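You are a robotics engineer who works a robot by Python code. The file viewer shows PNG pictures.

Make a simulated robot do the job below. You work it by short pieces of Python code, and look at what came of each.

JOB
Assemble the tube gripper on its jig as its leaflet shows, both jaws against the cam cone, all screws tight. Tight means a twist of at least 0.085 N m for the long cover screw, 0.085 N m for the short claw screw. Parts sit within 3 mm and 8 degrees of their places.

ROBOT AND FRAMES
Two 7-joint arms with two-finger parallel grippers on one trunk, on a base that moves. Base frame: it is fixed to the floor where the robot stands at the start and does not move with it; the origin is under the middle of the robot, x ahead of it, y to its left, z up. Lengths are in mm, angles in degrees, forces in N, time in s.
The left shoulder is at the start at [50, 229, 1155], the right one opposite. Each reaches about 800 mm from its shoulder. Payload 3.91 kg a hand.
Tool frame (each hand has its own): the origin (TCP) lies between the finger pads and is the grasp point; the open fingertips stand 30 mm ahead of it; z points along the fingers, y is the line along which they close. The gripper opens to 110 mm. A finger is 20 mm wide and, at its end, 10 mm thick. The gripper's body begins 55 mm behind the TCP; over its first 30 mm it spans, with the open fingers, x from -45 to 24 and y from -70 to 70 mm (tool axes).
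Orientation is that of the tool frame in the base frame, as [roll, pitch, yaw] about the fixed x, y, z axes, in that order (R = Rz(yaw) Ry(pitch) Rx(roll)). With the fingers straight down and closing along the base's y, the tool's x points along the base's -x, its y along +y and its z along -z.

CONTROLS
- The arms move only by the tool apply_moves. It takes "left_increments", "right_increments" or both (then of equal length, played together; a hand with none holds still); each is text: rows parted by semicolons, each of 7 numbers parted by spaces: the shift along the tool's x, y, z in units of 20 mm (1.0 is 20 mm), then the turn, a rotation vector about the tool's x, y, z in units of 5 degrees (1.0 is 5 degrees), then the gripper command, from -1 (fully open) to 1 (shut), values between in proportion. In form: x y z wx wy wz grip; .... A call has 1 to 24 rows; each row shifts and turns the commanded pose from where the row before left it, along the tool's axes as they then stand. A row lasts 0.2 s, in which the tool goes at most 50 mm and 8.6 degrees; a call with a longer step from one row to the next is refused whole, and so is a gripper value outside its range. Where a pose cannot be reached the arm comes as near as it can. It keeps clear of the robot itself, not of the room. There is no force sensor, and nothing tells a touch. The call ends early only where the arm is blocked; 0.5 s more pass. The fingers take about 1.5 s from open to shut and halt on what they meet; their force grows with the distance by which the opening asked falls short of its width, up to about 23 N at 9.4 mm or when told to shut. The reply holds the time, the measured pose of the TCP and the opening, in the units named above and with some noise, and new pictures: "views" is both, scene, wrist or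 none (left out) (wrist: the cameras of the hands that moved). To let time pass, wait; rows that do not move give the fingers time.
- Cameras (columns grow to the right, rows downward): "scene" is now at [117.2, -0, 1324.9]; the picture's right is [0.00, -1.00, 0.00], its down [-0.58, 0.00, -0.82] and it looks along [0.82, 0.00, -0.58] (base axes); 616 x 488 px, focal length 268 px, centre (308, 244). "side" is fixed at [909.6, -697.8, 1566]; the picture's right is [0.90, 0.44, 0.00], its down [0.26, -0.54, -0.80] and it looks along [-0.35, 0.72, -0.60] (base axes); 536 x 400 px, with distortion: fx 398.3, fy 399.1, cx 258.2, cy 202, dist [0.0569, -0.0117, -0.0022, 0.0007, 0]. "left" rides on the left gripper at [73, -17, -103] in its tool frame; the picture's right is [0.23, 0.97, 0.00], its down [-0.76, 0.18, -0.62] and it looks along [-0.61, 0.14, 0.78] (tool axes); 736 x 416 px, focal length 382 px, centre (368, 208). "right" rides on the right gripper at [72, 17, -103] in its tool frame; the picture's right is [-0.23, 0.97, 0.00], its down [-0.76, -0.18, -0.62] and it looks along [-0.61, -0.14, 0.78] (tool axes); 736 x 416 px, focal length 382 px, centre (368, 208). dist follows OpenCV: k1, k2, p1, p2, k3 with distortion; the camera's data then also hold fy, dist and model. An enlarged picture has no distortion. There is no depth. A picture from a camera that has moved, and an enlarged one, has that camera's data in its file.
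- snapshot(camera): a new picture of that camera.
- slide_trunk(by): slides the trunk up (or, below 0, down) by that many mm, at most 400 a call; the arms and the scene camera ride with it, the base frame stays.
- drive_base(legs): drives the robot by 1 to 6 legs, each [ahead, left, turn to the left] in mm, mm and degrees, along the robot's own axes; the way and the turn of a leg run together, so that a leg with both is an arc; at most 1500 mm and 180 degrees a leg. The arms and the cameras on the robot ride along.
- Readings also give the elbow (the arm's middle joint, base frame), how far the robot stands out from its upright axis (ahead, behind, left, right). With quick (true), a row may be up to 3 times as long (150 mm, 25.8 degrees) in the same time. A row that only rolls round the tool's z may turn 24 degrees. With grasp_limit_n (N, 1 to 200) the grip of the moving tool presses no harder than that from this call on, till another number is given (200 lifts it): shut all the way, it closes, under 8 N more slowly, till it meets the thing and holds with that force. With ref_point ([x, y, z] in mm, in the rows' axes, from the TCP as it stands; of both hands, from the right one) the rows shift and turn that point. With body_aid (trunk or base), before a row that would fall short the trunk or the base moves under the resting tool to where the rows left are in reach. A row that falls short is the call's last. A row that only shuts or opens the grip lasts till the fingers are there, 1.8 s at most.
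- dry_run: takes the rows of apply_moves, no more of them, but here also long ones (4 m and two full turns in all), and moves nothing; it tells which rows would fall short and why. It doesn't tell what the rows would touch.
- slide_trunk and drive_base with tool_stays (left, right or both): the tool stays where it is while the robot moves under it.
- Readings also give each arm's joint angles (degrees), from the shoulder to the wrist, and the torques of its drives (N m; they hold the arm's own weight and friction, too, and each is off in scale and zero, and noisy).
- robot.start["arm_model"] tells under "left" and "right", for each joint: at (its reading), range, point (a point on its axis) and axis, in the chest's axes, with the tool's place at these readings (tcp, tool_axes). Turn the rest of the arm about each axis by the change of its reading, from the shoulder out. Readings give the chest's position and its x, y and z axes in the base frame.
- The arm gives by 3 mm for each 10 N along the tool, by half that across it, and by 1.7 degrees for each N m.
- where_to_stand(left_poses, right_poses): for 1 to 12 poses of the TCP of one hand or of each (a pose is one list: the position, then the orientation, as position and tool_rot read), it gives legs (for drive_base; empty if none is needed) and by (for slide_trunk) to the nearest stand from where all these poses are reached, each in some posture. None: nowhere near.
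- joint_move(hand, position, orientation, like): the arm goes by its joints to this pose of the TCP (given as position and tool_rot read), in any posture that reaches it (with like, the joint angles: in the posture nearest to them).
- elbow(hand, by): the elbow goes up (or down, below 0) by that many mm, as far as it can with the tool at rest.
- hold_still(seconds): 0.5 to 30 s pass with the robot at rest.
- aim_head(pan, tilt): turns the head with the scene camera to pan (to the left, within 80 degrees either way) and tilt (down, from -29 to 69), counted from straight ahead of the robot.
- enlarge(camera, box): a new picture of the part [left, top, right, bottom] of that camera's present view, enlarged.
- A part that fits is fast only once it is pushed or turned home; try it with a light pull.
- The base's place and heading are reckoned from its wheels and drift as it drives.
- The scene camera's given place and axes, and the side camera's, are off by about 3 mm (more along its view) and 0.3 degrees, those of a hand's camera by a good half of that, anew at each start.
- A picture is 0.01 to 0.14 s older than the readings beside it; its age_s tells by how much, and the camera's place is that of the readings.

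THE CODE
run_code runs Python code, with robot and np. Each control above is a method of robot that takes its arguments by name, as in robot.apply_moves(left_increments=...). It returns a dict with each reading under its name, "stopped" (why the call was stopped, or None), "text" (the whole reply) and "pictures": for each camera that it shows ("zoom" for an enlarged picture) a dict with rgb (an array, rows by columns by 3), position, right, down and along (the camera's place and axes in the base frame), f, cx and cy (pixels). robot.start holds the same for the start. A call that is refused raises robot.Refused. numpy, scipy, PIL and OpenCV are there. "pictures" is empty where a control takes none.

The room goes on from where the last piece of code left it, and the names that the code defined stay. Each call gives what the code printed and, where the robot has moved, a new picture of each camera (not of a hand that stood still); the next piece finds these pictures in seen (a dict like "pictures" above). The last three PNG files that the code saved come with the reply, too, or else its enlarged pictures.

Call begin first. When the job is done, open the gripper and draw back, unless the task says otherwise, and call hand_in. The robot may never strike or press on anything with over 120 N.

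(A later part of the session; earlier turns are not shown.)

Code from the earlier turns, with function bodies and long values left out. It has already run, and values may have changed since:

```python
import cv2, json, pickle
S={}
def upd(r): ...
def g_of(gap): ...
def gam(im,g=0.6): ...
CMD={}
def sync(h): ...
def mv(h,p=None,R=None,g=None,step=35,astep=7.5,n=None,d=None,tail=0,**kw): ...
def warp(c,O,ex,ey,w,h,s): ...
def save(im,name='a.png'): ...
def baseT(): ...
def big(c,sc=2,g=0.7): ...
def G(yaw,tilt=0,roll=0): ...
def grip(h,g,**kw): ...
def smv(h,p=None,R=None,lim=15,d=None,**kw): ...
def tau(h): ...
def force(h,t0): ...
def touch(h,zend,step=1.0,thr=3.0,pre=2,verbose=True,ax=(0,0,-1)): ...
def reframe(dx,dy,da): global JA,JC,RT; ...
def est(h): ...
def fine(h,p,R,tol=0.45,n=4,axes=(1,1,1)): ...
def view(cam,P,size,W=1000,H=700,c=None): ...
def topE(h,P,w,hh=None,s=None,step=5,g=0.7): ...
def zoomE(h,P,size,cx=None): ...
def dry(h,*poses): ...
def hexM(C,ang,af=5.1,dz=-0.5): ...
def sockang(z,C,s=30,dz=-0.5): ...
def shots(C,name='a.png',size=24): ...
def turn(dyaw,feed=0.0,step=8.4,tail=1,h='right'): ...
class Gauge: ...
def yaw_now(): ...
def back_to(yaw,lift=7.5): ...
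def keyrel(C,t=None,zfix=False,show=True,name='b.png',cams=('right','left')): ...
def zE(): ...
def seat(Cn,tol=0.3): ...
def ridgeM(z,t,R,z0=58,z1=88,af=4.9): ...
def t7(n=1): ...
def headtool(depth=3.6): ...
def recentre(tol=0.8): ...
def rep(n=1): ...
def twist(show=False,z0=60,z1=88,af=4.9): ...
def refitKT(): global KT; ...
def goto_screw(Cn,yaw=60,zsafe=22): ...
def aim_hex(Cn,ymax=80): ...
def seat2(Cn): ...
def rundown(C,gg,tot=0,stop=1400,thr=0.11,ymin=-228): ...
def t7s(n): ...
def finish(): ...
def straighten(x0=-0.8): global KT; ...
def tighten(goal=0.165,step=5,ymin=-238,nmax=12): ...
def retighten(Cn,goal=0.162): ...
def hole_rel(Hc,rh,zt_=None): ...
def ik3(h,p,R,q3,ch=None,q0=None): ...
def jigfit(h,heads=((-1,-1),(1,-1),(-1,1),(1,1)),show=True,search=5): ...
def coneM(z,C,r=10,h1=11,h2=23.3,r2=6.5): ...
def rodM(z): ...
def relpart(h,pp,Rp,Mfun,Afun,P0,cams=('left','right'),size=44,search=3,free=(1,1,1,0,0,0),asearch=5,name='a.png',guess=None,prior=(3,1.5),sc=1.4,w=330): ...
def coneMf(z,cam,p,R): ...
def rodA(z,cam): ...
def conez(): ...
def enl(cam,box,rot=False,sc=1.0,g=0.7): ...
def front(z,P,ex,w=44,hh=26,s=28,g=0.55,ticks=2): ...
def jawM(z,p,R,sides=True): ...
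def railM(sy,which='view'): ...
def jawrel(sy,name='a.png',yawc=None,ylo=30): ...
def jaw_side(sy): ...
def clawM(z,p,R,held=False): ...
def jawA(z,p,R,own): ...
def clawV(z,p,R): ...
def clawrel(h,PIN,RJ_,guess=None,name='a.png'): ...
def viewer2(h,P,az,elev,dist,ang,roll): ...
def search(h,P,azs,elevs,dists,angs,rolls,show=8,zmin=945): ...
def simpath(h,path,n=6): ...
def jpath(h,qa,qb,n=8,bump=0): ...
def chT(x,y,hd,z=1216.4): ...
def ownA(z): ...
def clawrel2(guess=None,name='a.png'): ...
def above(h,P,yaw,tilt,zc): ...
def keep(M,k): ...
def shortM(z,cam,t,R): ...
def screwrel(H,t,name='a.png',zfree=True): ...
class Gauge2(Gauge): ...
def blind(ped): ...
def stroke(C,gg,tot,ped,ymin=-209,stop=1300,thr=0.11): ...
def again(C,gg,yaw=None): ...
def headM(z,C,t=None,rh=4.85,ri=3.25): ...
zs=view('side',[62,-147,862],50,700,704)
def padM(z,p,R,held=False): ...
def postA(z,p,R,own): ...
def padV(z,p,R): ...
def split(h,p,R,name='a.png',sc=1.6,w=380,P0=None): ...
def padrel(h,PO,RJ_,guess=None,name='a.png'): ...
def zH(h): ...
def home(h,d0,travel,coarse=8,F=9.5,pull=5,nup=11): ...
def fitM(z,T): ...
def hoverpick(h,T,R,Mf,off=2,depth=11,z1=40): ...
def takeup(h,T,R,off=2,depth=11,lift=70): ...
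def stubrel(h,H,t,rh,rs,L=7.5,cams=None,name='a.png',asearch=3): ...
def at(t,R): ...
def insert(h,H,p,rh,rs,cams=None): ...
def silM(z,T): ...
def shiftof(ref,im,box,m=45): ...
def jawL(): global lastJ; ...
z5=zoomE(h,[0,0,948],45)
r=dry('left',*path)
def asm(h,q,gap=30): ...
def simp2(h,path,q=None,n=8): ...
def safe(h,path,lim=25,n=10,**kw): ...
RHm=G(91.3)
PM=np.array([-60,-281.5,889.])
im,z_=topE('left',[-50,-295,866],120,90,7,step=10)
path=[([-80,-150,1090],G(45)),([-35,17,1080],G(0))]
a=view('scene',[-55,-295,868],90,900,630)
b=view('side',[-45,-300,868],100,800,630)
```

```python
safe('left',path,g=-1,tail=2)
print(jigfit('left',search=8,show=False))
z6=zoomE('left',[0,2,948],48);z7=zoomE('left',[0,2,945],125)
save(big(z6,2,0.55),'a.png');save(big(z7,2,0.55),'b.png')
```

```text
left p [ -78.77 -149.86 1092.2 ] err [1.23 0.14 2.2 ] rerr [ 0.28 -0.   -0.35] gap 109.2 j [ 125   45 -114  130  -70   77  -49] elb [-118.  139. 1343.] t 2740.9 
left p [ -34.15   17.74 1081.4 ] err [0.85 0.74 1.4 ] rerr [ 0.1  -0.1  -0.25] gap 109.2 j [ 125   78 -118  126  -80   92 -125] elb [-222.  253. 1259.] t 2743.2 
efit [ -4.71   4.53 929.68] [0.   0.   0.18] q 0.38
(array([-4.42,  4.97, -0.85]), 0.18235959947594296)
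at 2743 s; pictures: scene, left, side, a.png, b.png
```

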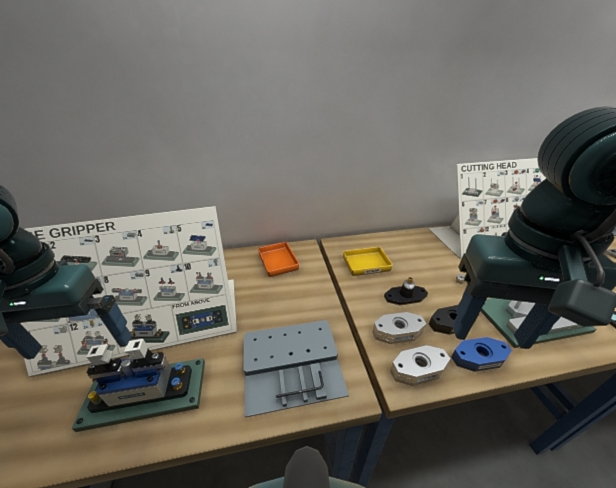

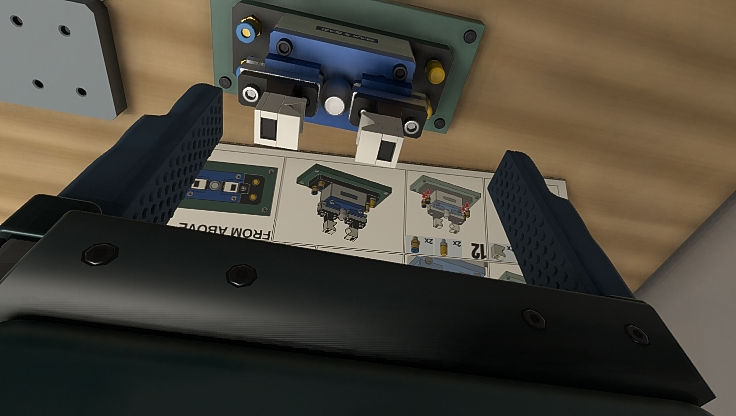

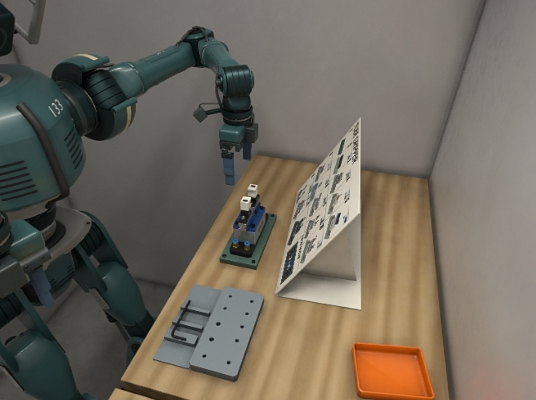

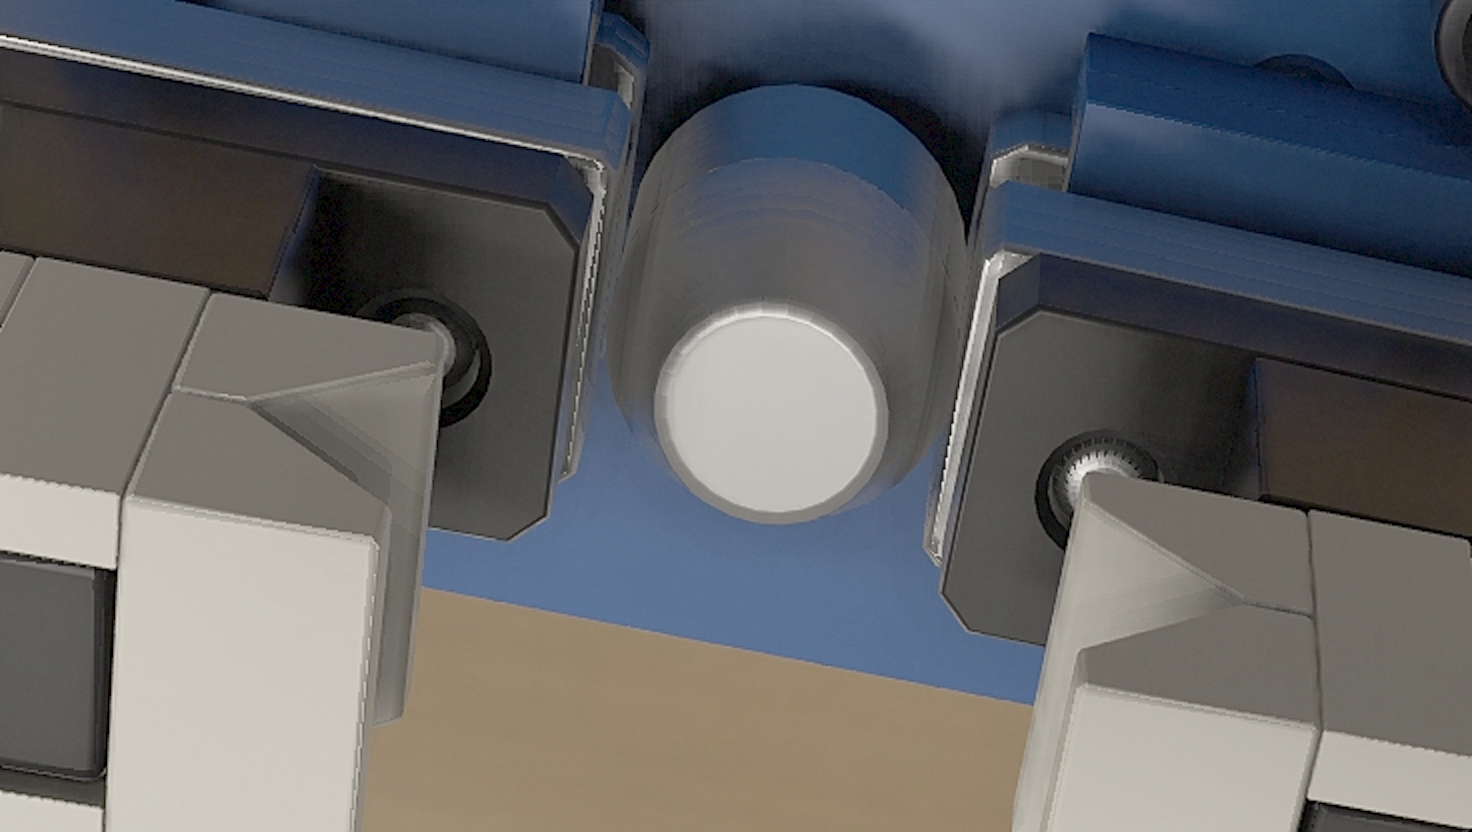

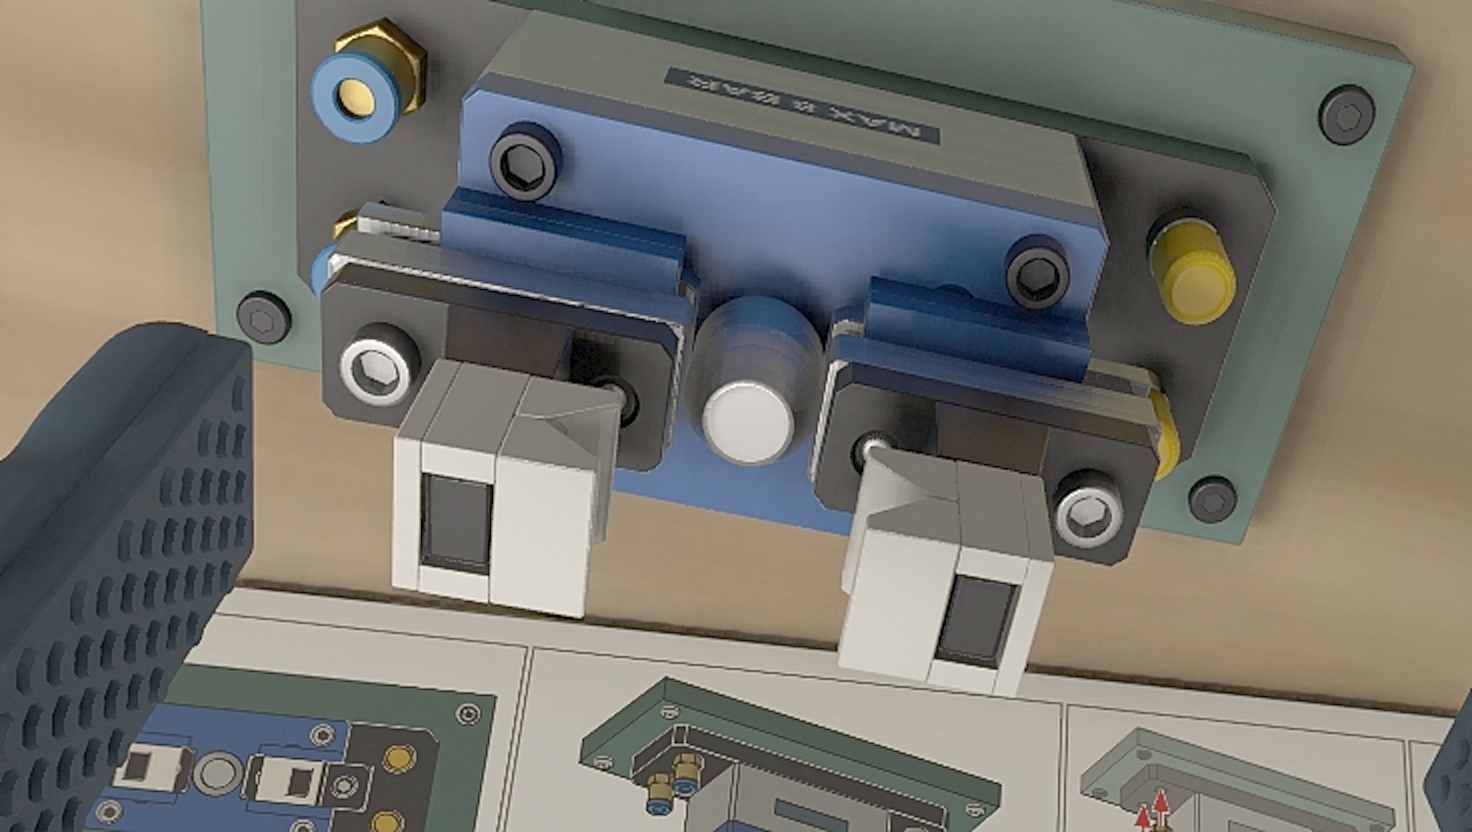

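```python
z5c=dict(z5)
def flat(z,zz,c=(0,0),w=50,hh=36,s=26):
    im=np.ascontiguousarray(gam(warp(z,np.array([c[0],c[1],zz]),[0,-1,0],[-1,0,0],w,hh,s),0.55))
    for dy in range(-24,25,2):
        cv2.putText(im,'%d'%dy,(int((w/2-dy)*s)-8,12),0,0.4,(255,255,0))
        for dx in range(-16,17,4): cv2.circle(im,(int((w/2-dy)*s),int((hh/2-dx)*s)),1,(255,255,0),-1)
    return im
old=flat(z5c,937,(0,0),hh=40)
reframe(-4.4,5,0.45)
print(CMD['left'][0]);safe('left',[([-12,8,1075],G(0))],lim=20,tail=2)
z8=zoomE('left',[0,0,945],48)
new=flat(z8,937,(0,0),hh=40)
save(np.vstack([old[500:1000],new[500:1000]]),'a.png');save(big(z8,2,0.55),'b.png')
```

```text
[ -30.5    12.24 1080.  ]
left p [ -11.14    8.99 1076.6 ] err [0.86 0.99 1.6 ] rerr [ 0.1 -0.  -0.2] gap 109.2 j [ 123   75 -118  122  -81   89 -126] elb [-202.  239. 1266.] t 2744.0
at 2744 s; pictures: scene, left, side, a.png, b.png
```

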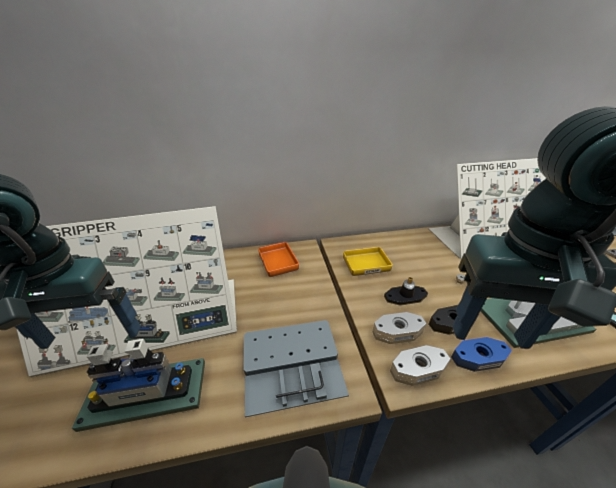

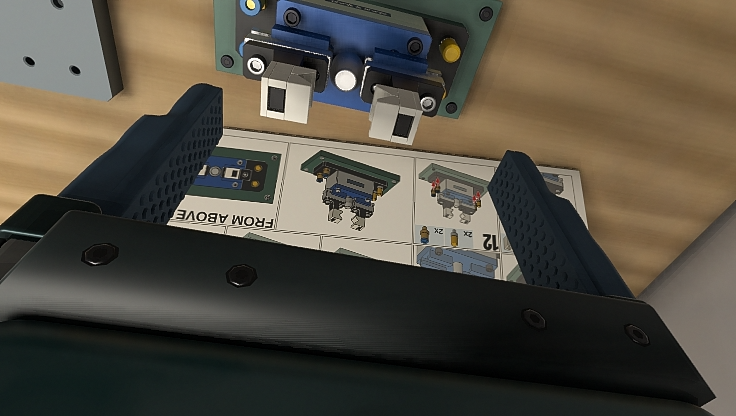

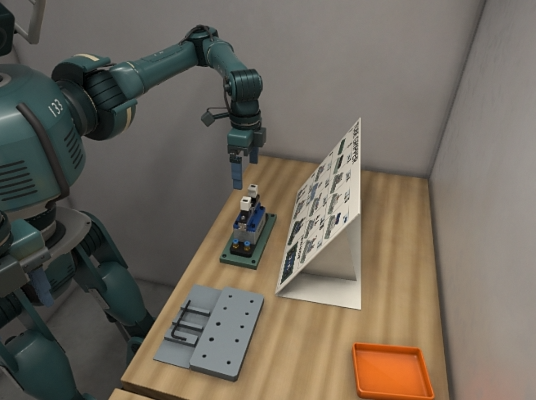

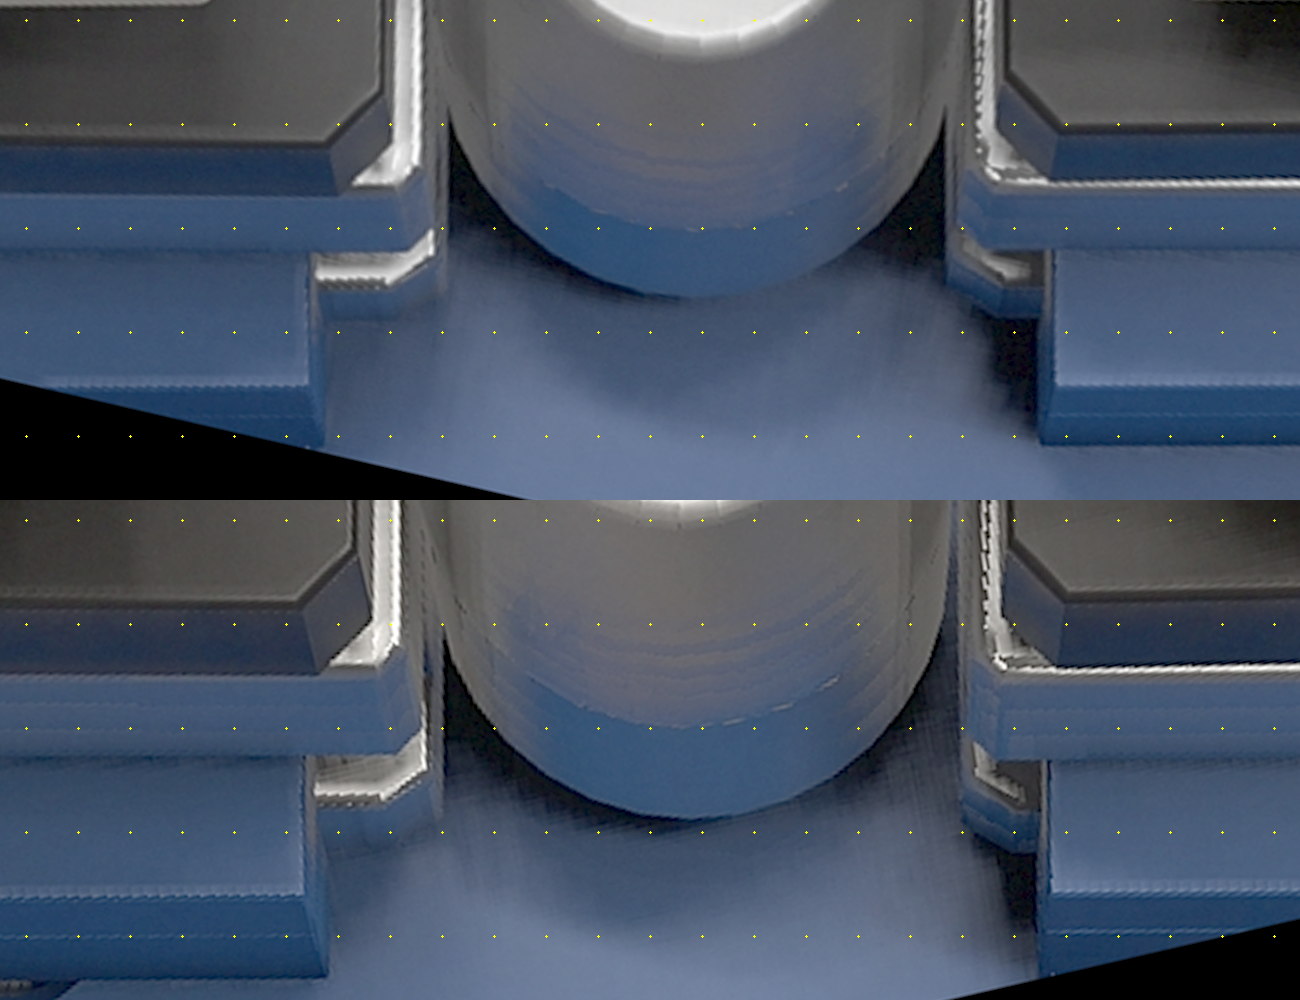

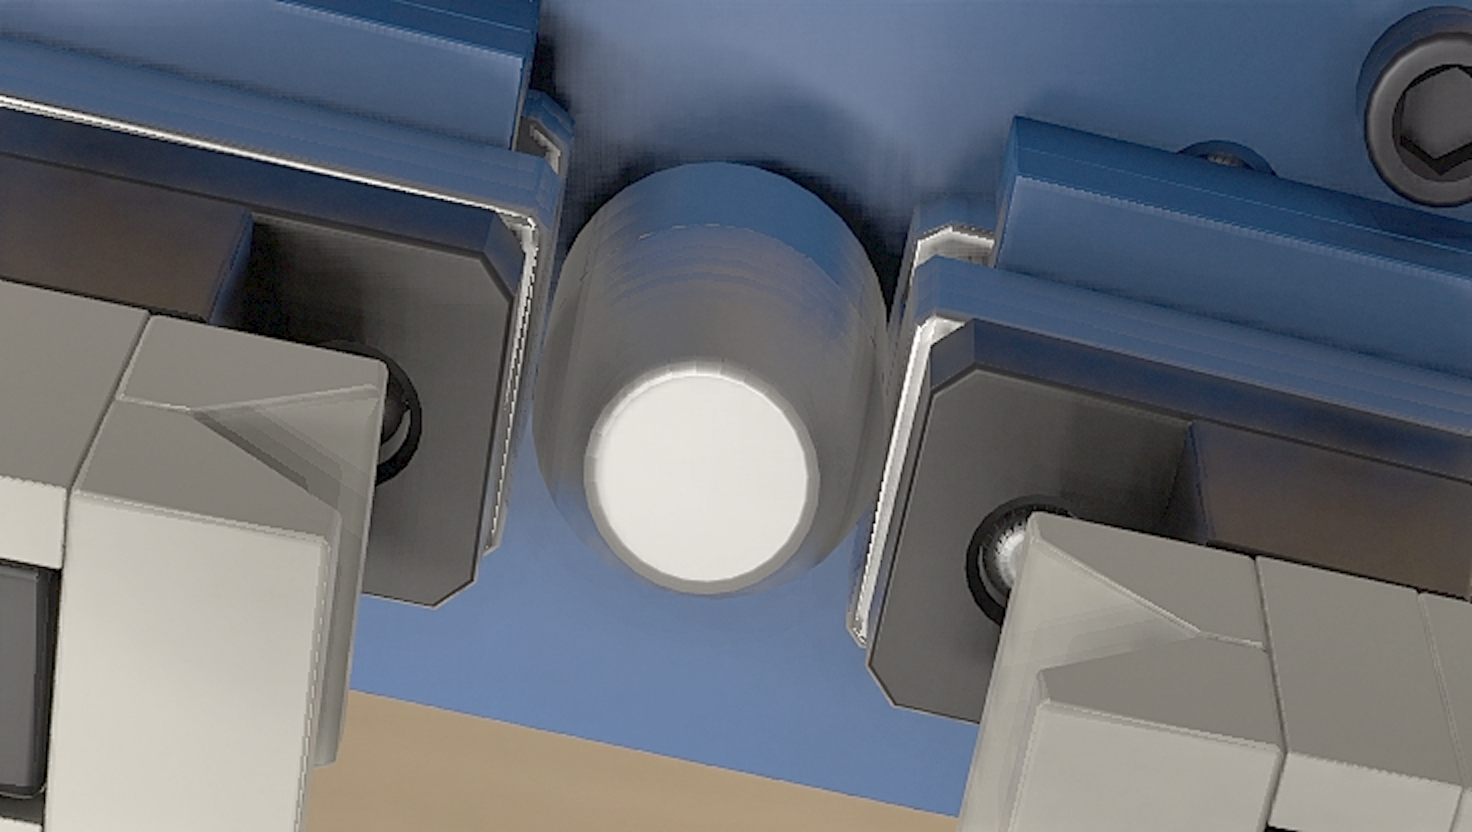

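```python
RN=G(0,0,22);PN=np.array([0,-78.5,966.5])
path=[([-20,-110,1085],G(0)),([0,-112,1050],RN),(PN+[0,-20,0],RN)]
simp2('left',path+[(PN+[0,4,0],RN)]);dry('left',*path,(PN+[0,4,0],RN))
```

```text
[ -20 -110 1085] [ 120.   53. -114.  122.  -75.   82. -106.] 0.0 asm (41, 'fing') other 146 elb [-122.  170. 1313.] wr [ -20. -110. 1275.]
[   0 -112 1050] [ 116.   36. -120.  113.  -79.   91. -100.] 0.0 asm (42, 'fing') other 166 elb [ -73.   90. 1327.] wr [  -0. -183. 1226.]
[  0. -98. 966.] [ 107.   35. -126.  112.  -89.   83.  -98.] 0.0 asm (-11, 'fing') other 125 elb [ -59.   88. 1287.] wr [  -0. -170. 1143.]
[  0. -74. 966.] [ 108.   40. -128.  114.  -91.   83. -100.] 0.0 asm (-11, 'fing') other 124 elb [ -70.  109. 1287.] wr [  -0. -146. 1143.]
every row is in reach
at 2744 s; pictures: scene, side
```

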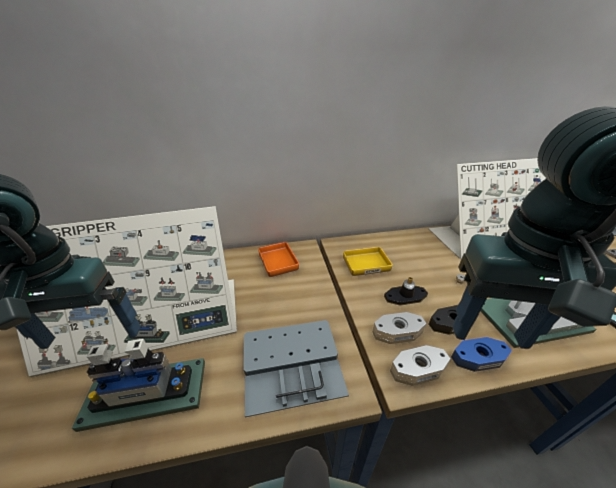

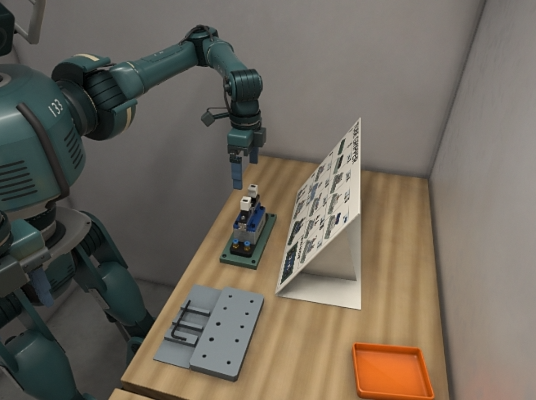

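```python
safe('left',path[:2],g=1,tail=3,step=25);print(S['left_finger_gap'])
assert S['left_finger_gap']<2
smv('left',PN+[0,-20,25],RN,step=15);mv('left',PN+[0,-18,0],step=8,tail=1);fine('left',PN+[0,-12,0],RN,tol=0.7,n=2)
zn_=zoomE('left',[-8,-55,942],50);sc_=view('scene',[-8,-55,942],55,900,660)
save(np.hstack([big(zn_,660/416,0.55)[:,130:1030],big(sc_,1,0.55)]))
```

```text
left p [ -18.95 -108.24 1086.9 ] err [1.05 1.76 1.9 ] rerr [ 0.2  0.1 -0.1] gap 0.1 j [ 122   53 -116  122  -74   81 -107] elb [-125.  166. 1319.] t 2745.7 
left p [  -0.28 -111.13 1051.7 ] err [-0.28  0.87  1.7 ] rerr [ 0.2 -0.1 -0.1] gap 0.1 j [ 119   35 -122  114  -78   90 -101] elb [ -76.   86. 1336.] t 2747.1 
0.1
left p [  2.46 -96.88 989.5 ] err [ 2.46  1.62 -2.  ] rerr [ 0.2 -0.2 -0.1] gap 0.1 j [ 112   36 -126  114  -86   84  -99] elb [ -64.   90. 1304.] t 2748.4 
fine left err [-0.23 -1.    1.11] [ 0.15  0.37 -0.12]
at 2751 s; pictures: scene, left, side, a.png
```

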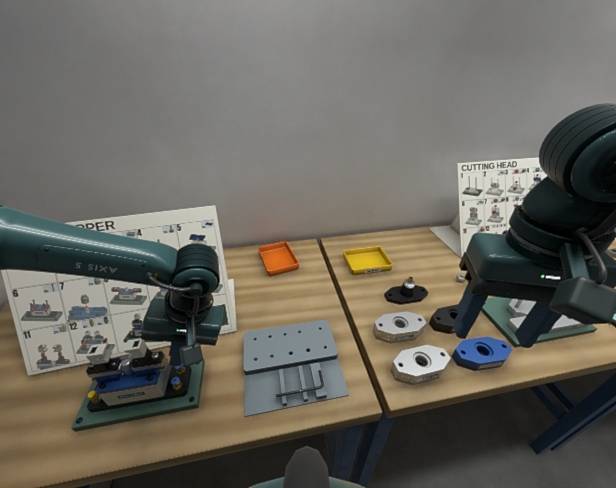

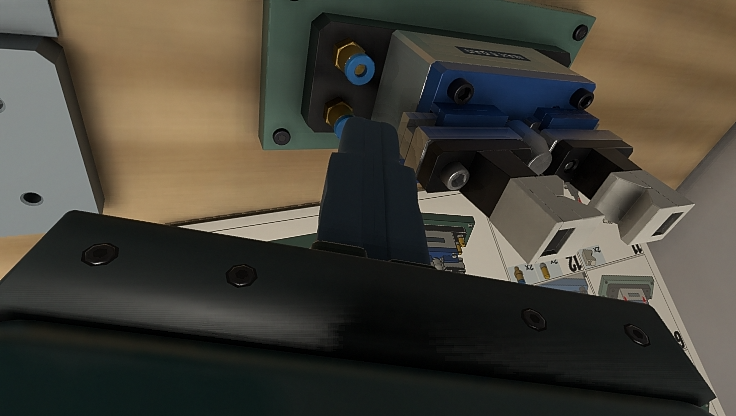

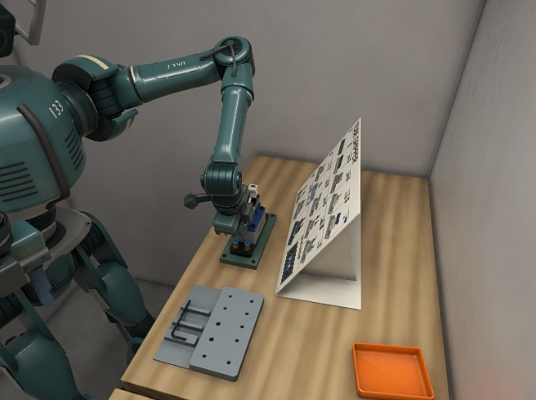

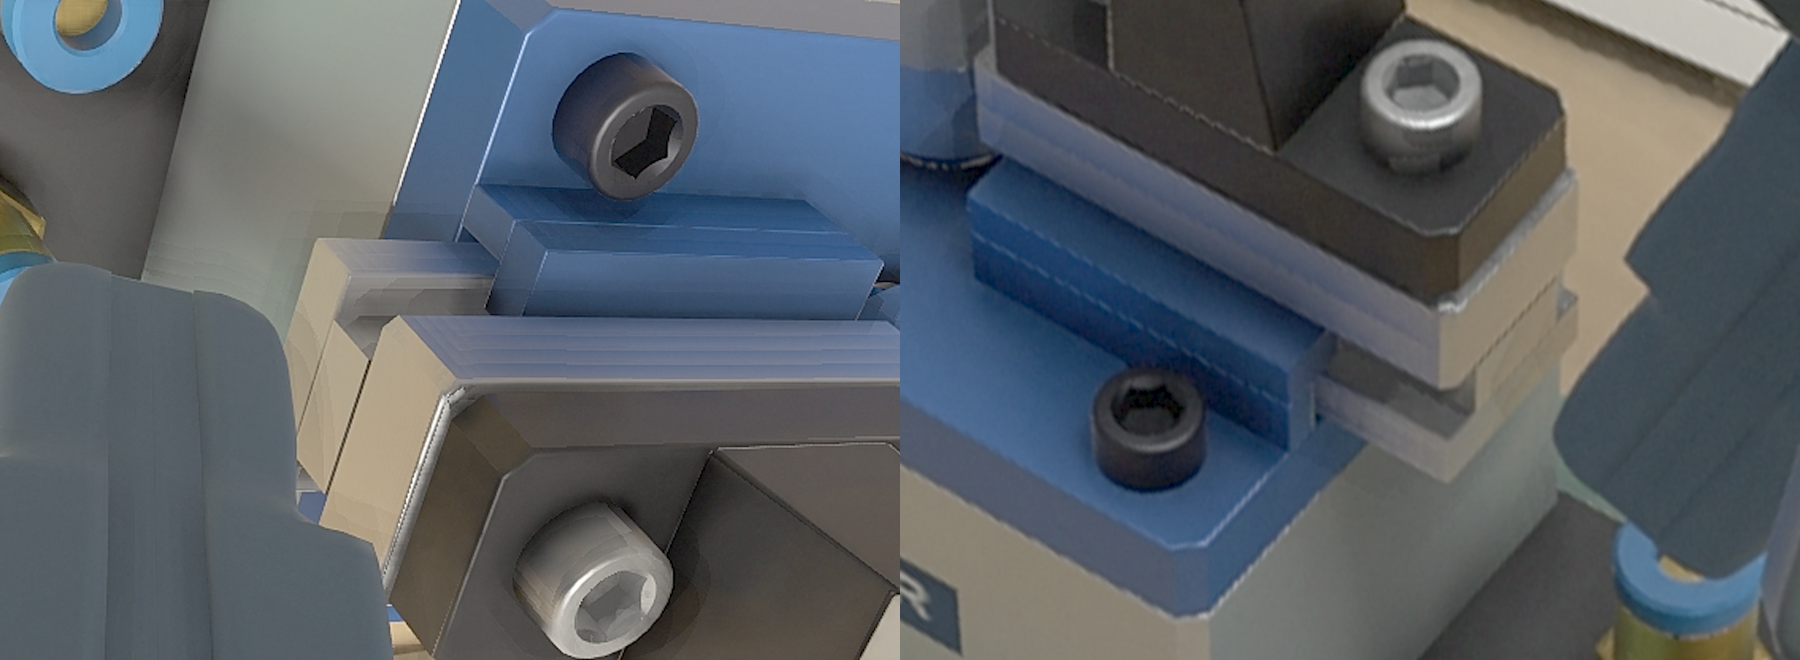

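```python
refR=big(sc_,1,0.55)
def jawR():
    global lastR
    lastR=big(view('scene',[-8,-55,942],55,900,660),1,0.55);a=shiftof(refR,lastR,(330,46,600,240));b=shiftof(refR,lastR,(70,300,330,560))
    return round(-((a[0]-b[0])*0.885+(a[1]-b[1])*0.465)/11.3,2),round(a[2],2),round(b[2],2)
mv('left',d=[0,8,1.5],step=3,tail=1);print(jawR(),est('left')[0]);t0=tau('left');out=[]
for i in range(32):
    mv('left',d=[0,0.3,0],n=2);j=jawR();f=force('left',t0);out.append((j[0],j[1],round(-f[1],1)))
    if j[0]>=0.8 or -f[1]>5: break
print(out,est('left')[0]);i1=lastR
mv('left',d=[0,-3,0],step=1);mv('left',d=[0,-14,0],step=5,tail=1);print(jawR());save(np.hstack([i1,lastR]))
```

```text
(0.08, 0.98, 0.99) [ -0.09 -82.09 968.06]
[(-0.0, 0.98, -0.5), (0.08, 0.98, -1.1), (0.08, 0.97, -0.0), (-0.0, 0.97, -0.1), (0.08, 0.97, -0.3), (0.44, 0.97, 0.8), (0.47, 0.97, 0.8), (0.52, 0.97, 0.6), (0.52, 0.97, 0.3), (1.06, 0.96, 0.3)] [  0.2  -80.61 968.82]
(0.98, 0.99, 0.99)
at 2759 s; pictures: scene, left, side, a.png
```

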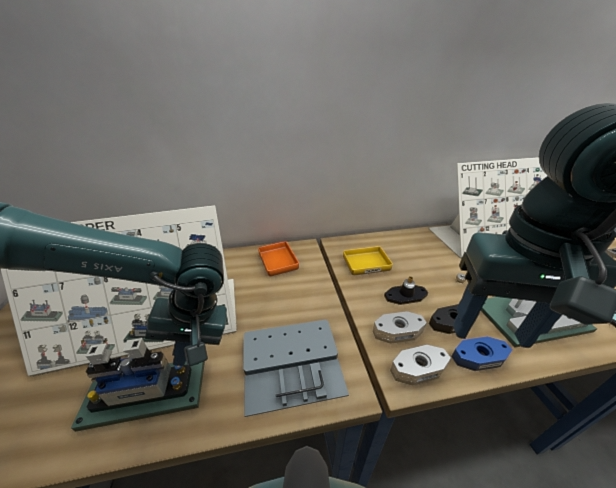

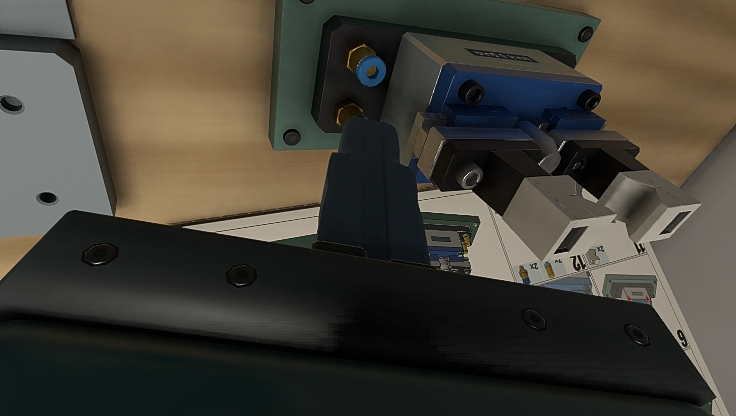

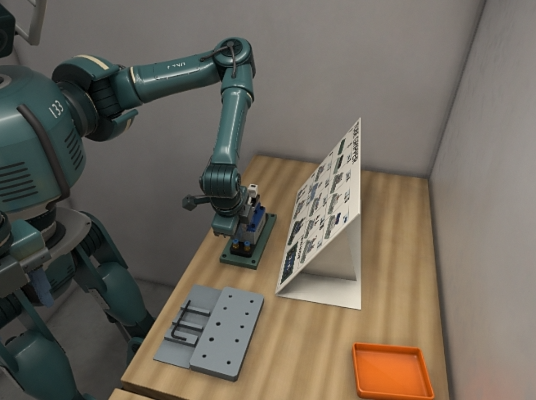

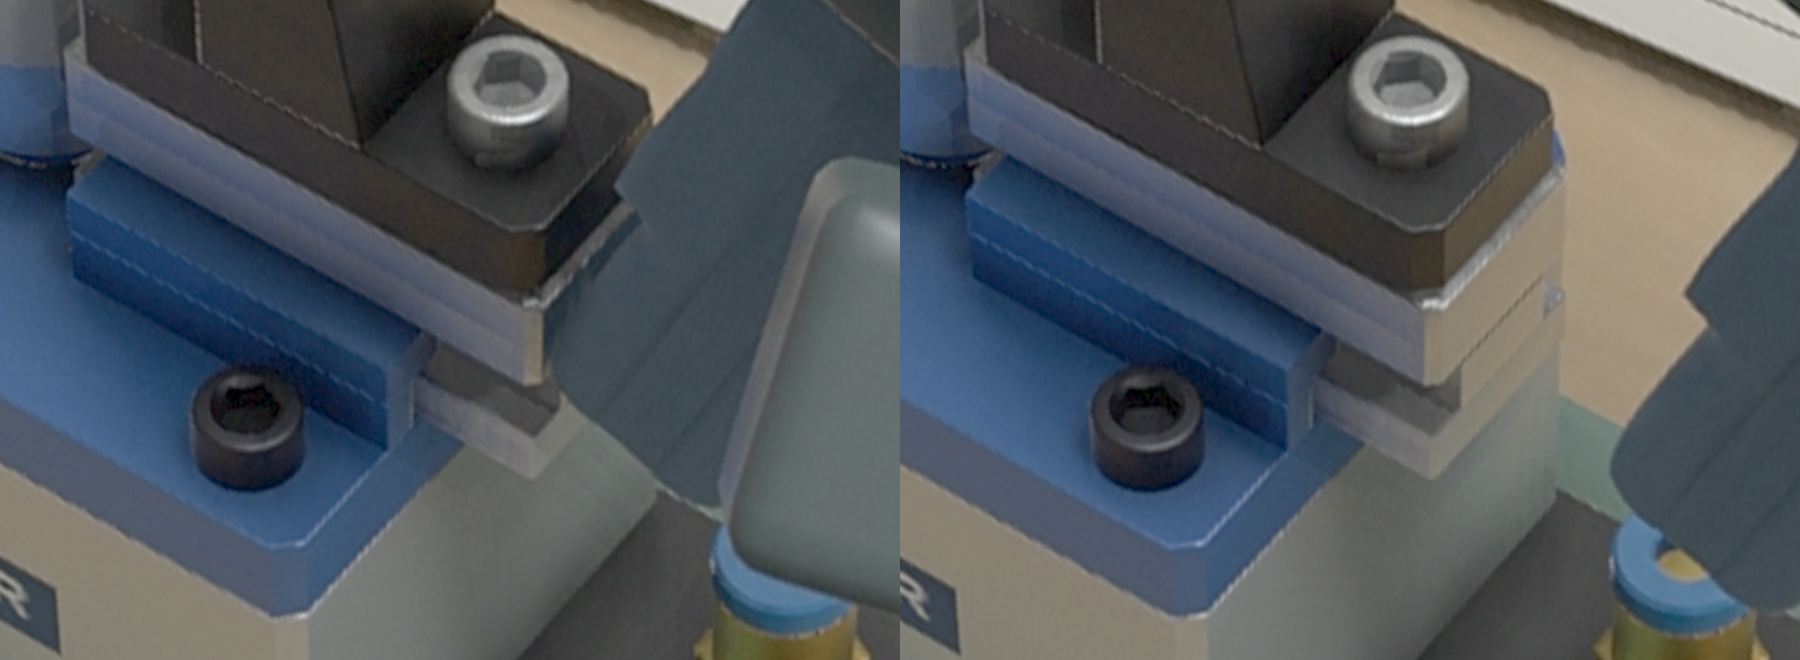

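```python
smv('left',[0,-112,1050],RN,step=15)
safe('left',[([-20,-110,1088],G(0)),([-12,15,1078],G(0))],g=-1,tail=2,step=25)
z9=zoomE('left',[0,0,945],48)
upd(robot.hold_still(seconds=30))
z10=zoomE('left',[0,0,945],48)
save(np.vstack([flat(z9,937,hh=40)[450:950],flat(z10,937,hh=40)[450:950]]),'a.png');save(big(z10,2,0.55),'b.png')
```

```text
left p [   1.92 -111.36 1050.  ] err [1.92 0.64 0.  ] rerr [-0.  -0.1 -0. ] gap 0.1 j [ 115   36 -119  113  -80   92 -100] elb [ -73.   91. 1320.] t 2760.7 
left p [ -19.05 -109.54 1087.3 ] err [ 0.95  0.46 -0.7 ] rerr [ 0.1 -0.2 -0.2] gap 104.2 j [ 118   54 -111  122  -75   84 -106] elb [-122.  173. 1305.] t 2762.1 
left p [ -11.09   15.36 1078.1 ] err [0.91 0.36 0.1 ] rerr [ 0.1  0.2 -0.1] gap 110.1 j [ 119   76 -113  121  -81   92 -127] elb [-201.  244. 1258.] t 2763.8
at 2794 s; pictures: scene, left, side, a.png, b.png
```

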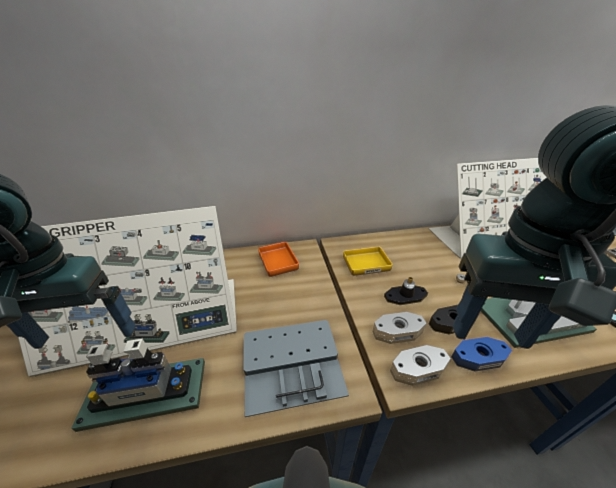

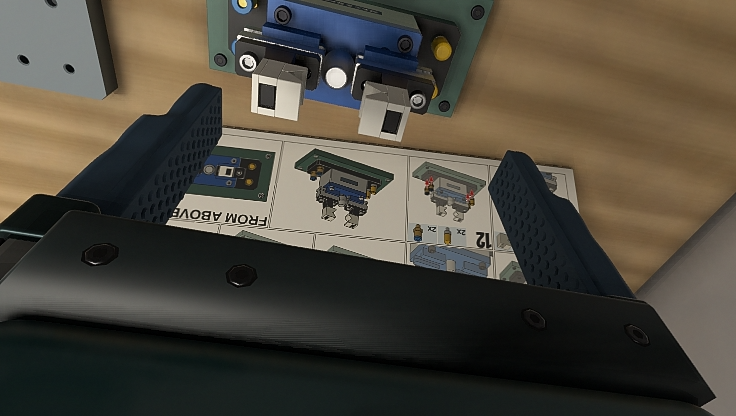

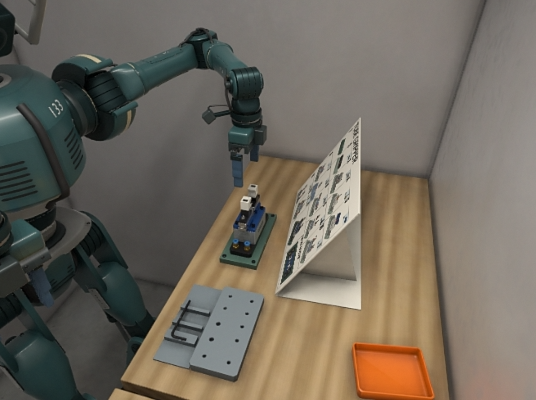

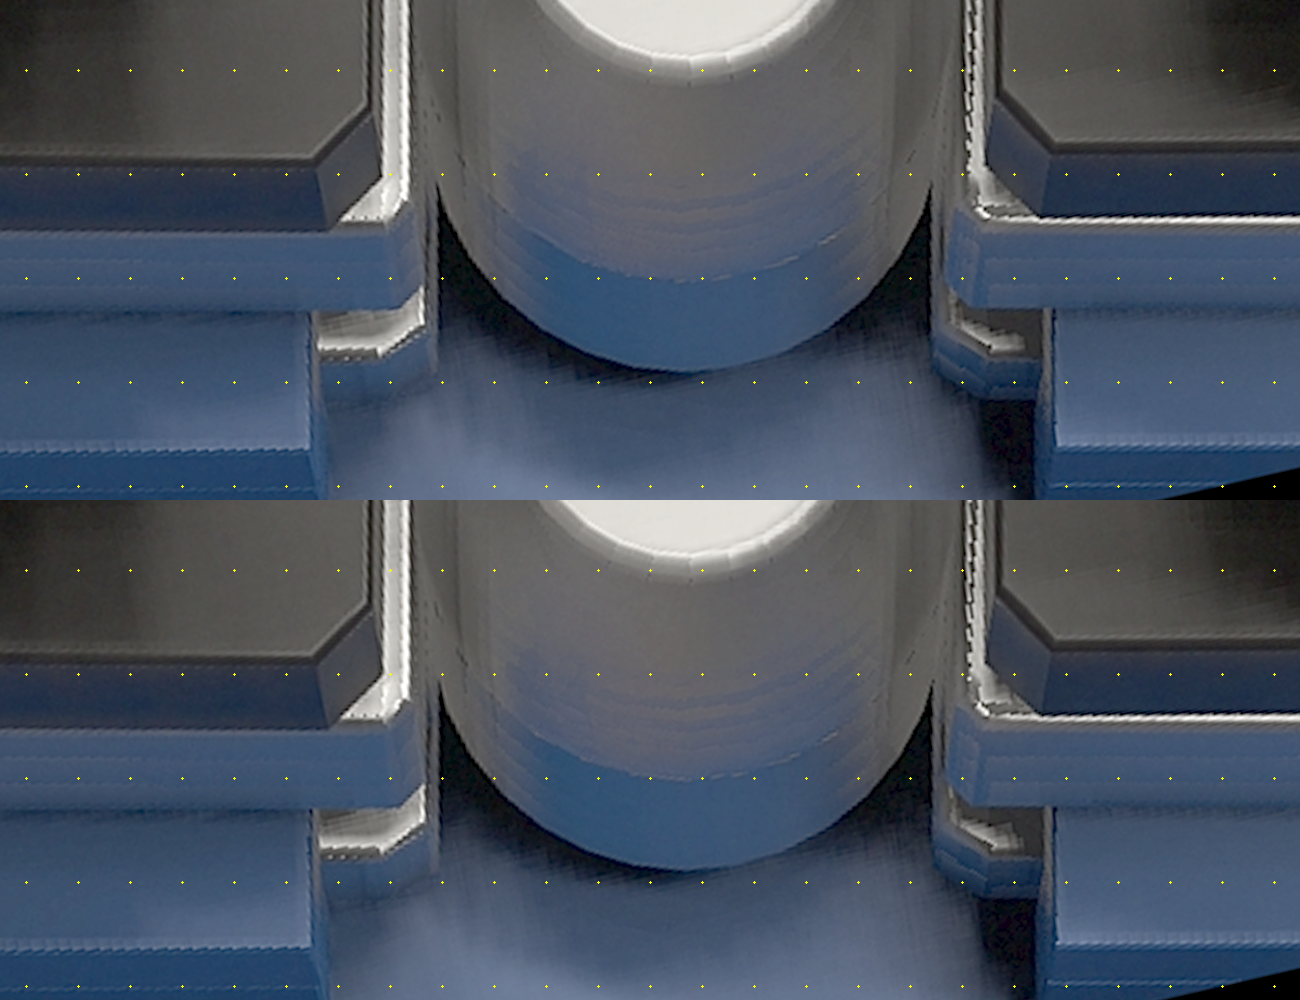

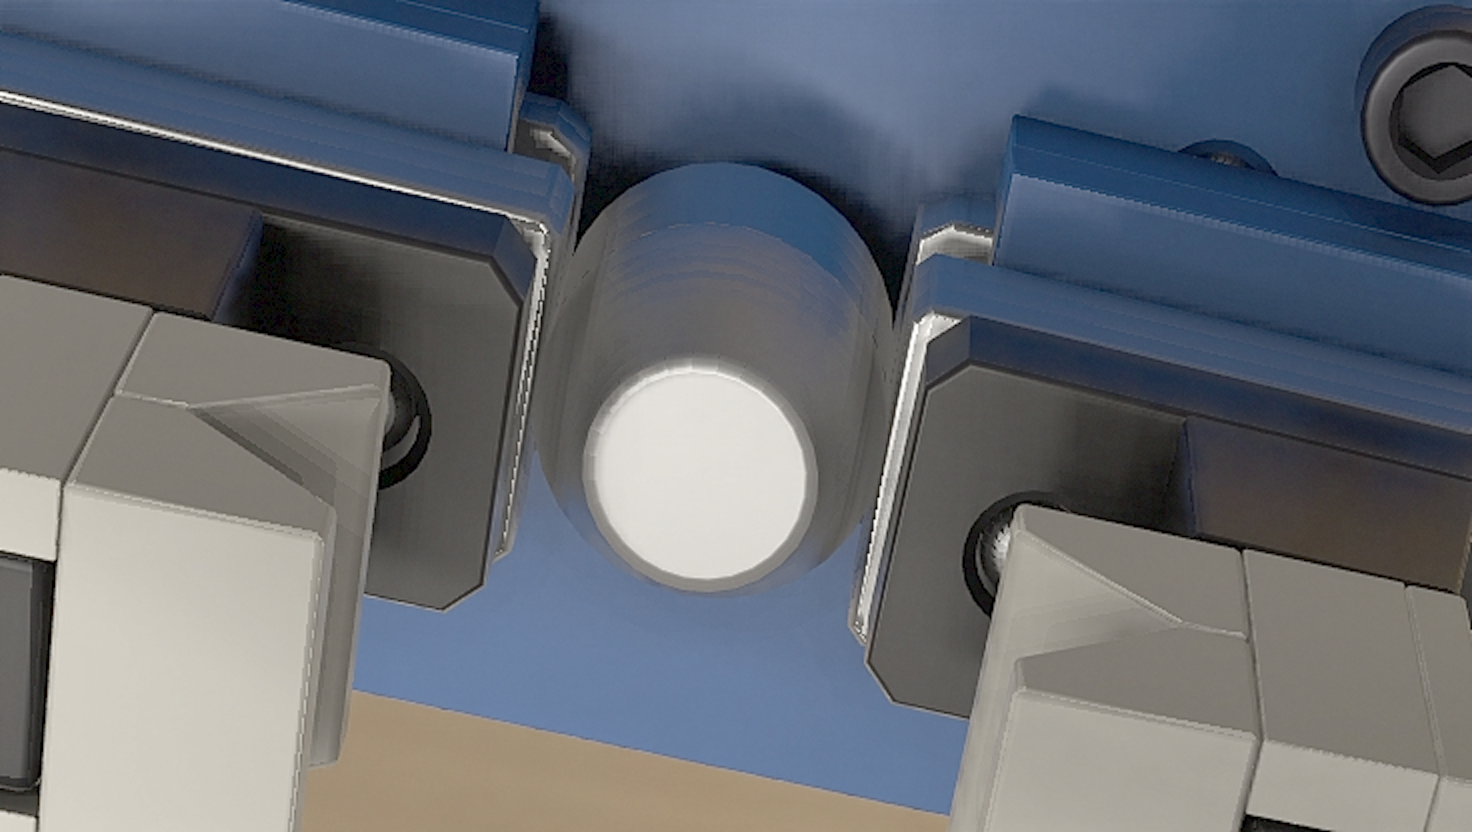

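```python
safe('left',[([-60,40,1130],G(0)),([-130,70,1130],G(0,15))],g=-1,step=25,tail=1)
grip('right',-1)
zf=view('left',[0,0,935],165,1100,800);zs=view('scene',[0,0,930],190,900,800)
save(np.hstack([big(zf,1,0.6),big(zs,1,0.6)]),'a.png')
zsd=view('side',[5,0,925],200,800,800);zl_=view('scene',[125,15,900],130,1000,800)
save(np.hstack([big(zsd,1,0.6),big(zl_,1,0.7)]),'b.png')
r=robot.aim_head(pan=20,tilt=38);save(big(r['pictures']['scene'],2,0.8),'c.png')
```

```text
left p [ -60.21   39.18 1129.7 ] err [-0.21 -0.82 -0.3 ] rerr [ 0.1  0.1 -0.1] gap 110.1 j [ 126   85 -106  128  -75  104 -126] elb [-246.  261. 1240.] t 2795.0 
REFUSE [ 129.  108.  -95.  143.  -78.  109. -133.] 12.4 {'leaf': (254, 'fing'), 'wallL': (109, 'upper'), 'wallB': (492, 'back'), 'other': (348, 'upper/upper')}
Traceback (most recent call last):
  File "code370", line 1, in <module>
    safe('left',[([-60,40,1130],G(0)),([-130,70,1130],G(0,15))],g=-1,step=25,tail=1)
    ~~~~^^^^^^^^^^^^^^^^^^^^^^^^^^^^^^^^^^^^^^^^^^^^^^^^^^^^^^^^^^^^^^^^^^^^^^^^^^^^
  File "code357", line 7, in safe
    smv(h,p,R,**kw)
    ~~~^^^^^^^^^^^^
  File "code45", line 15, in smv
    print('REFUSE',np.round(q),round(e,1),c);raise Stop()
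                                             ^^^^^^^^^^^^
Stop
at 2795 s; pictures: scene, left, side
```

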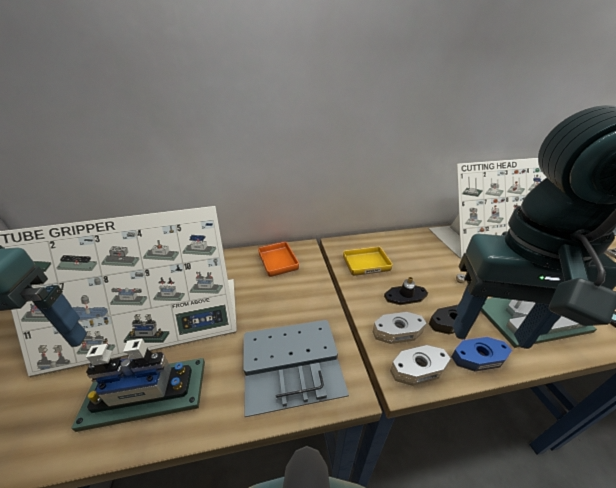

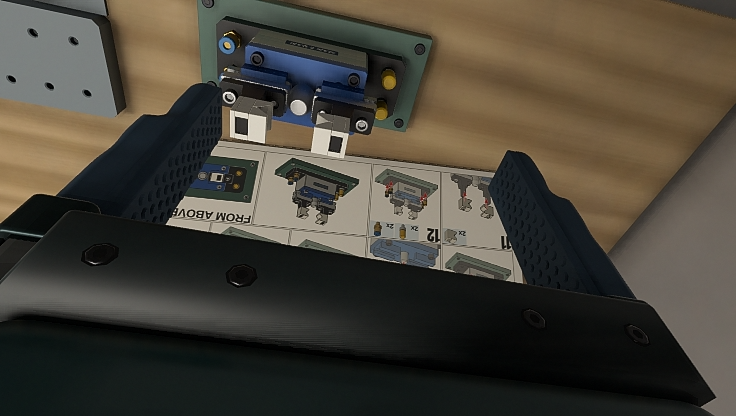

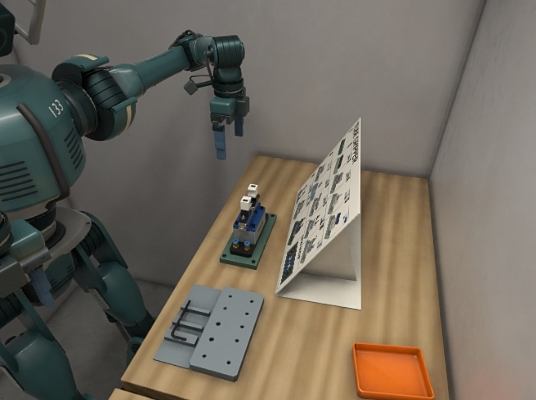

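```python
grip('right',-1)
r=upd(robot.drive_base(legs=[[-110,0,0]]));sync('left');sync('right');print(baseT(),r['stopped'])
zf=view('left',[0,0,935],175,1100,800);zs=view('scene',[0,0,930],190,900,800)
save(np.hstack([big(zf,1,0.6),big(zs,1,0.6)]),'a.png')
zsd=view('side',[10,0,925],200,800,800);zl_=view('scene',[125,15,900],130,1000,800)
save(np.hstack([big(zsd,1,0.6),big(zl_,1,0.7)]),'b.png')
r=robot.aim_head(pan=20,tilt=38);save(big(r['pictures']['scene'],2,0.8),'c.png')
```

```text
gap 109.7 
(-532.2364082576415, -234.33990303274922, -9.670765385346634) None
at 2799 s; pictures: scene, right, left, side, a.png, b.png, c.png
```

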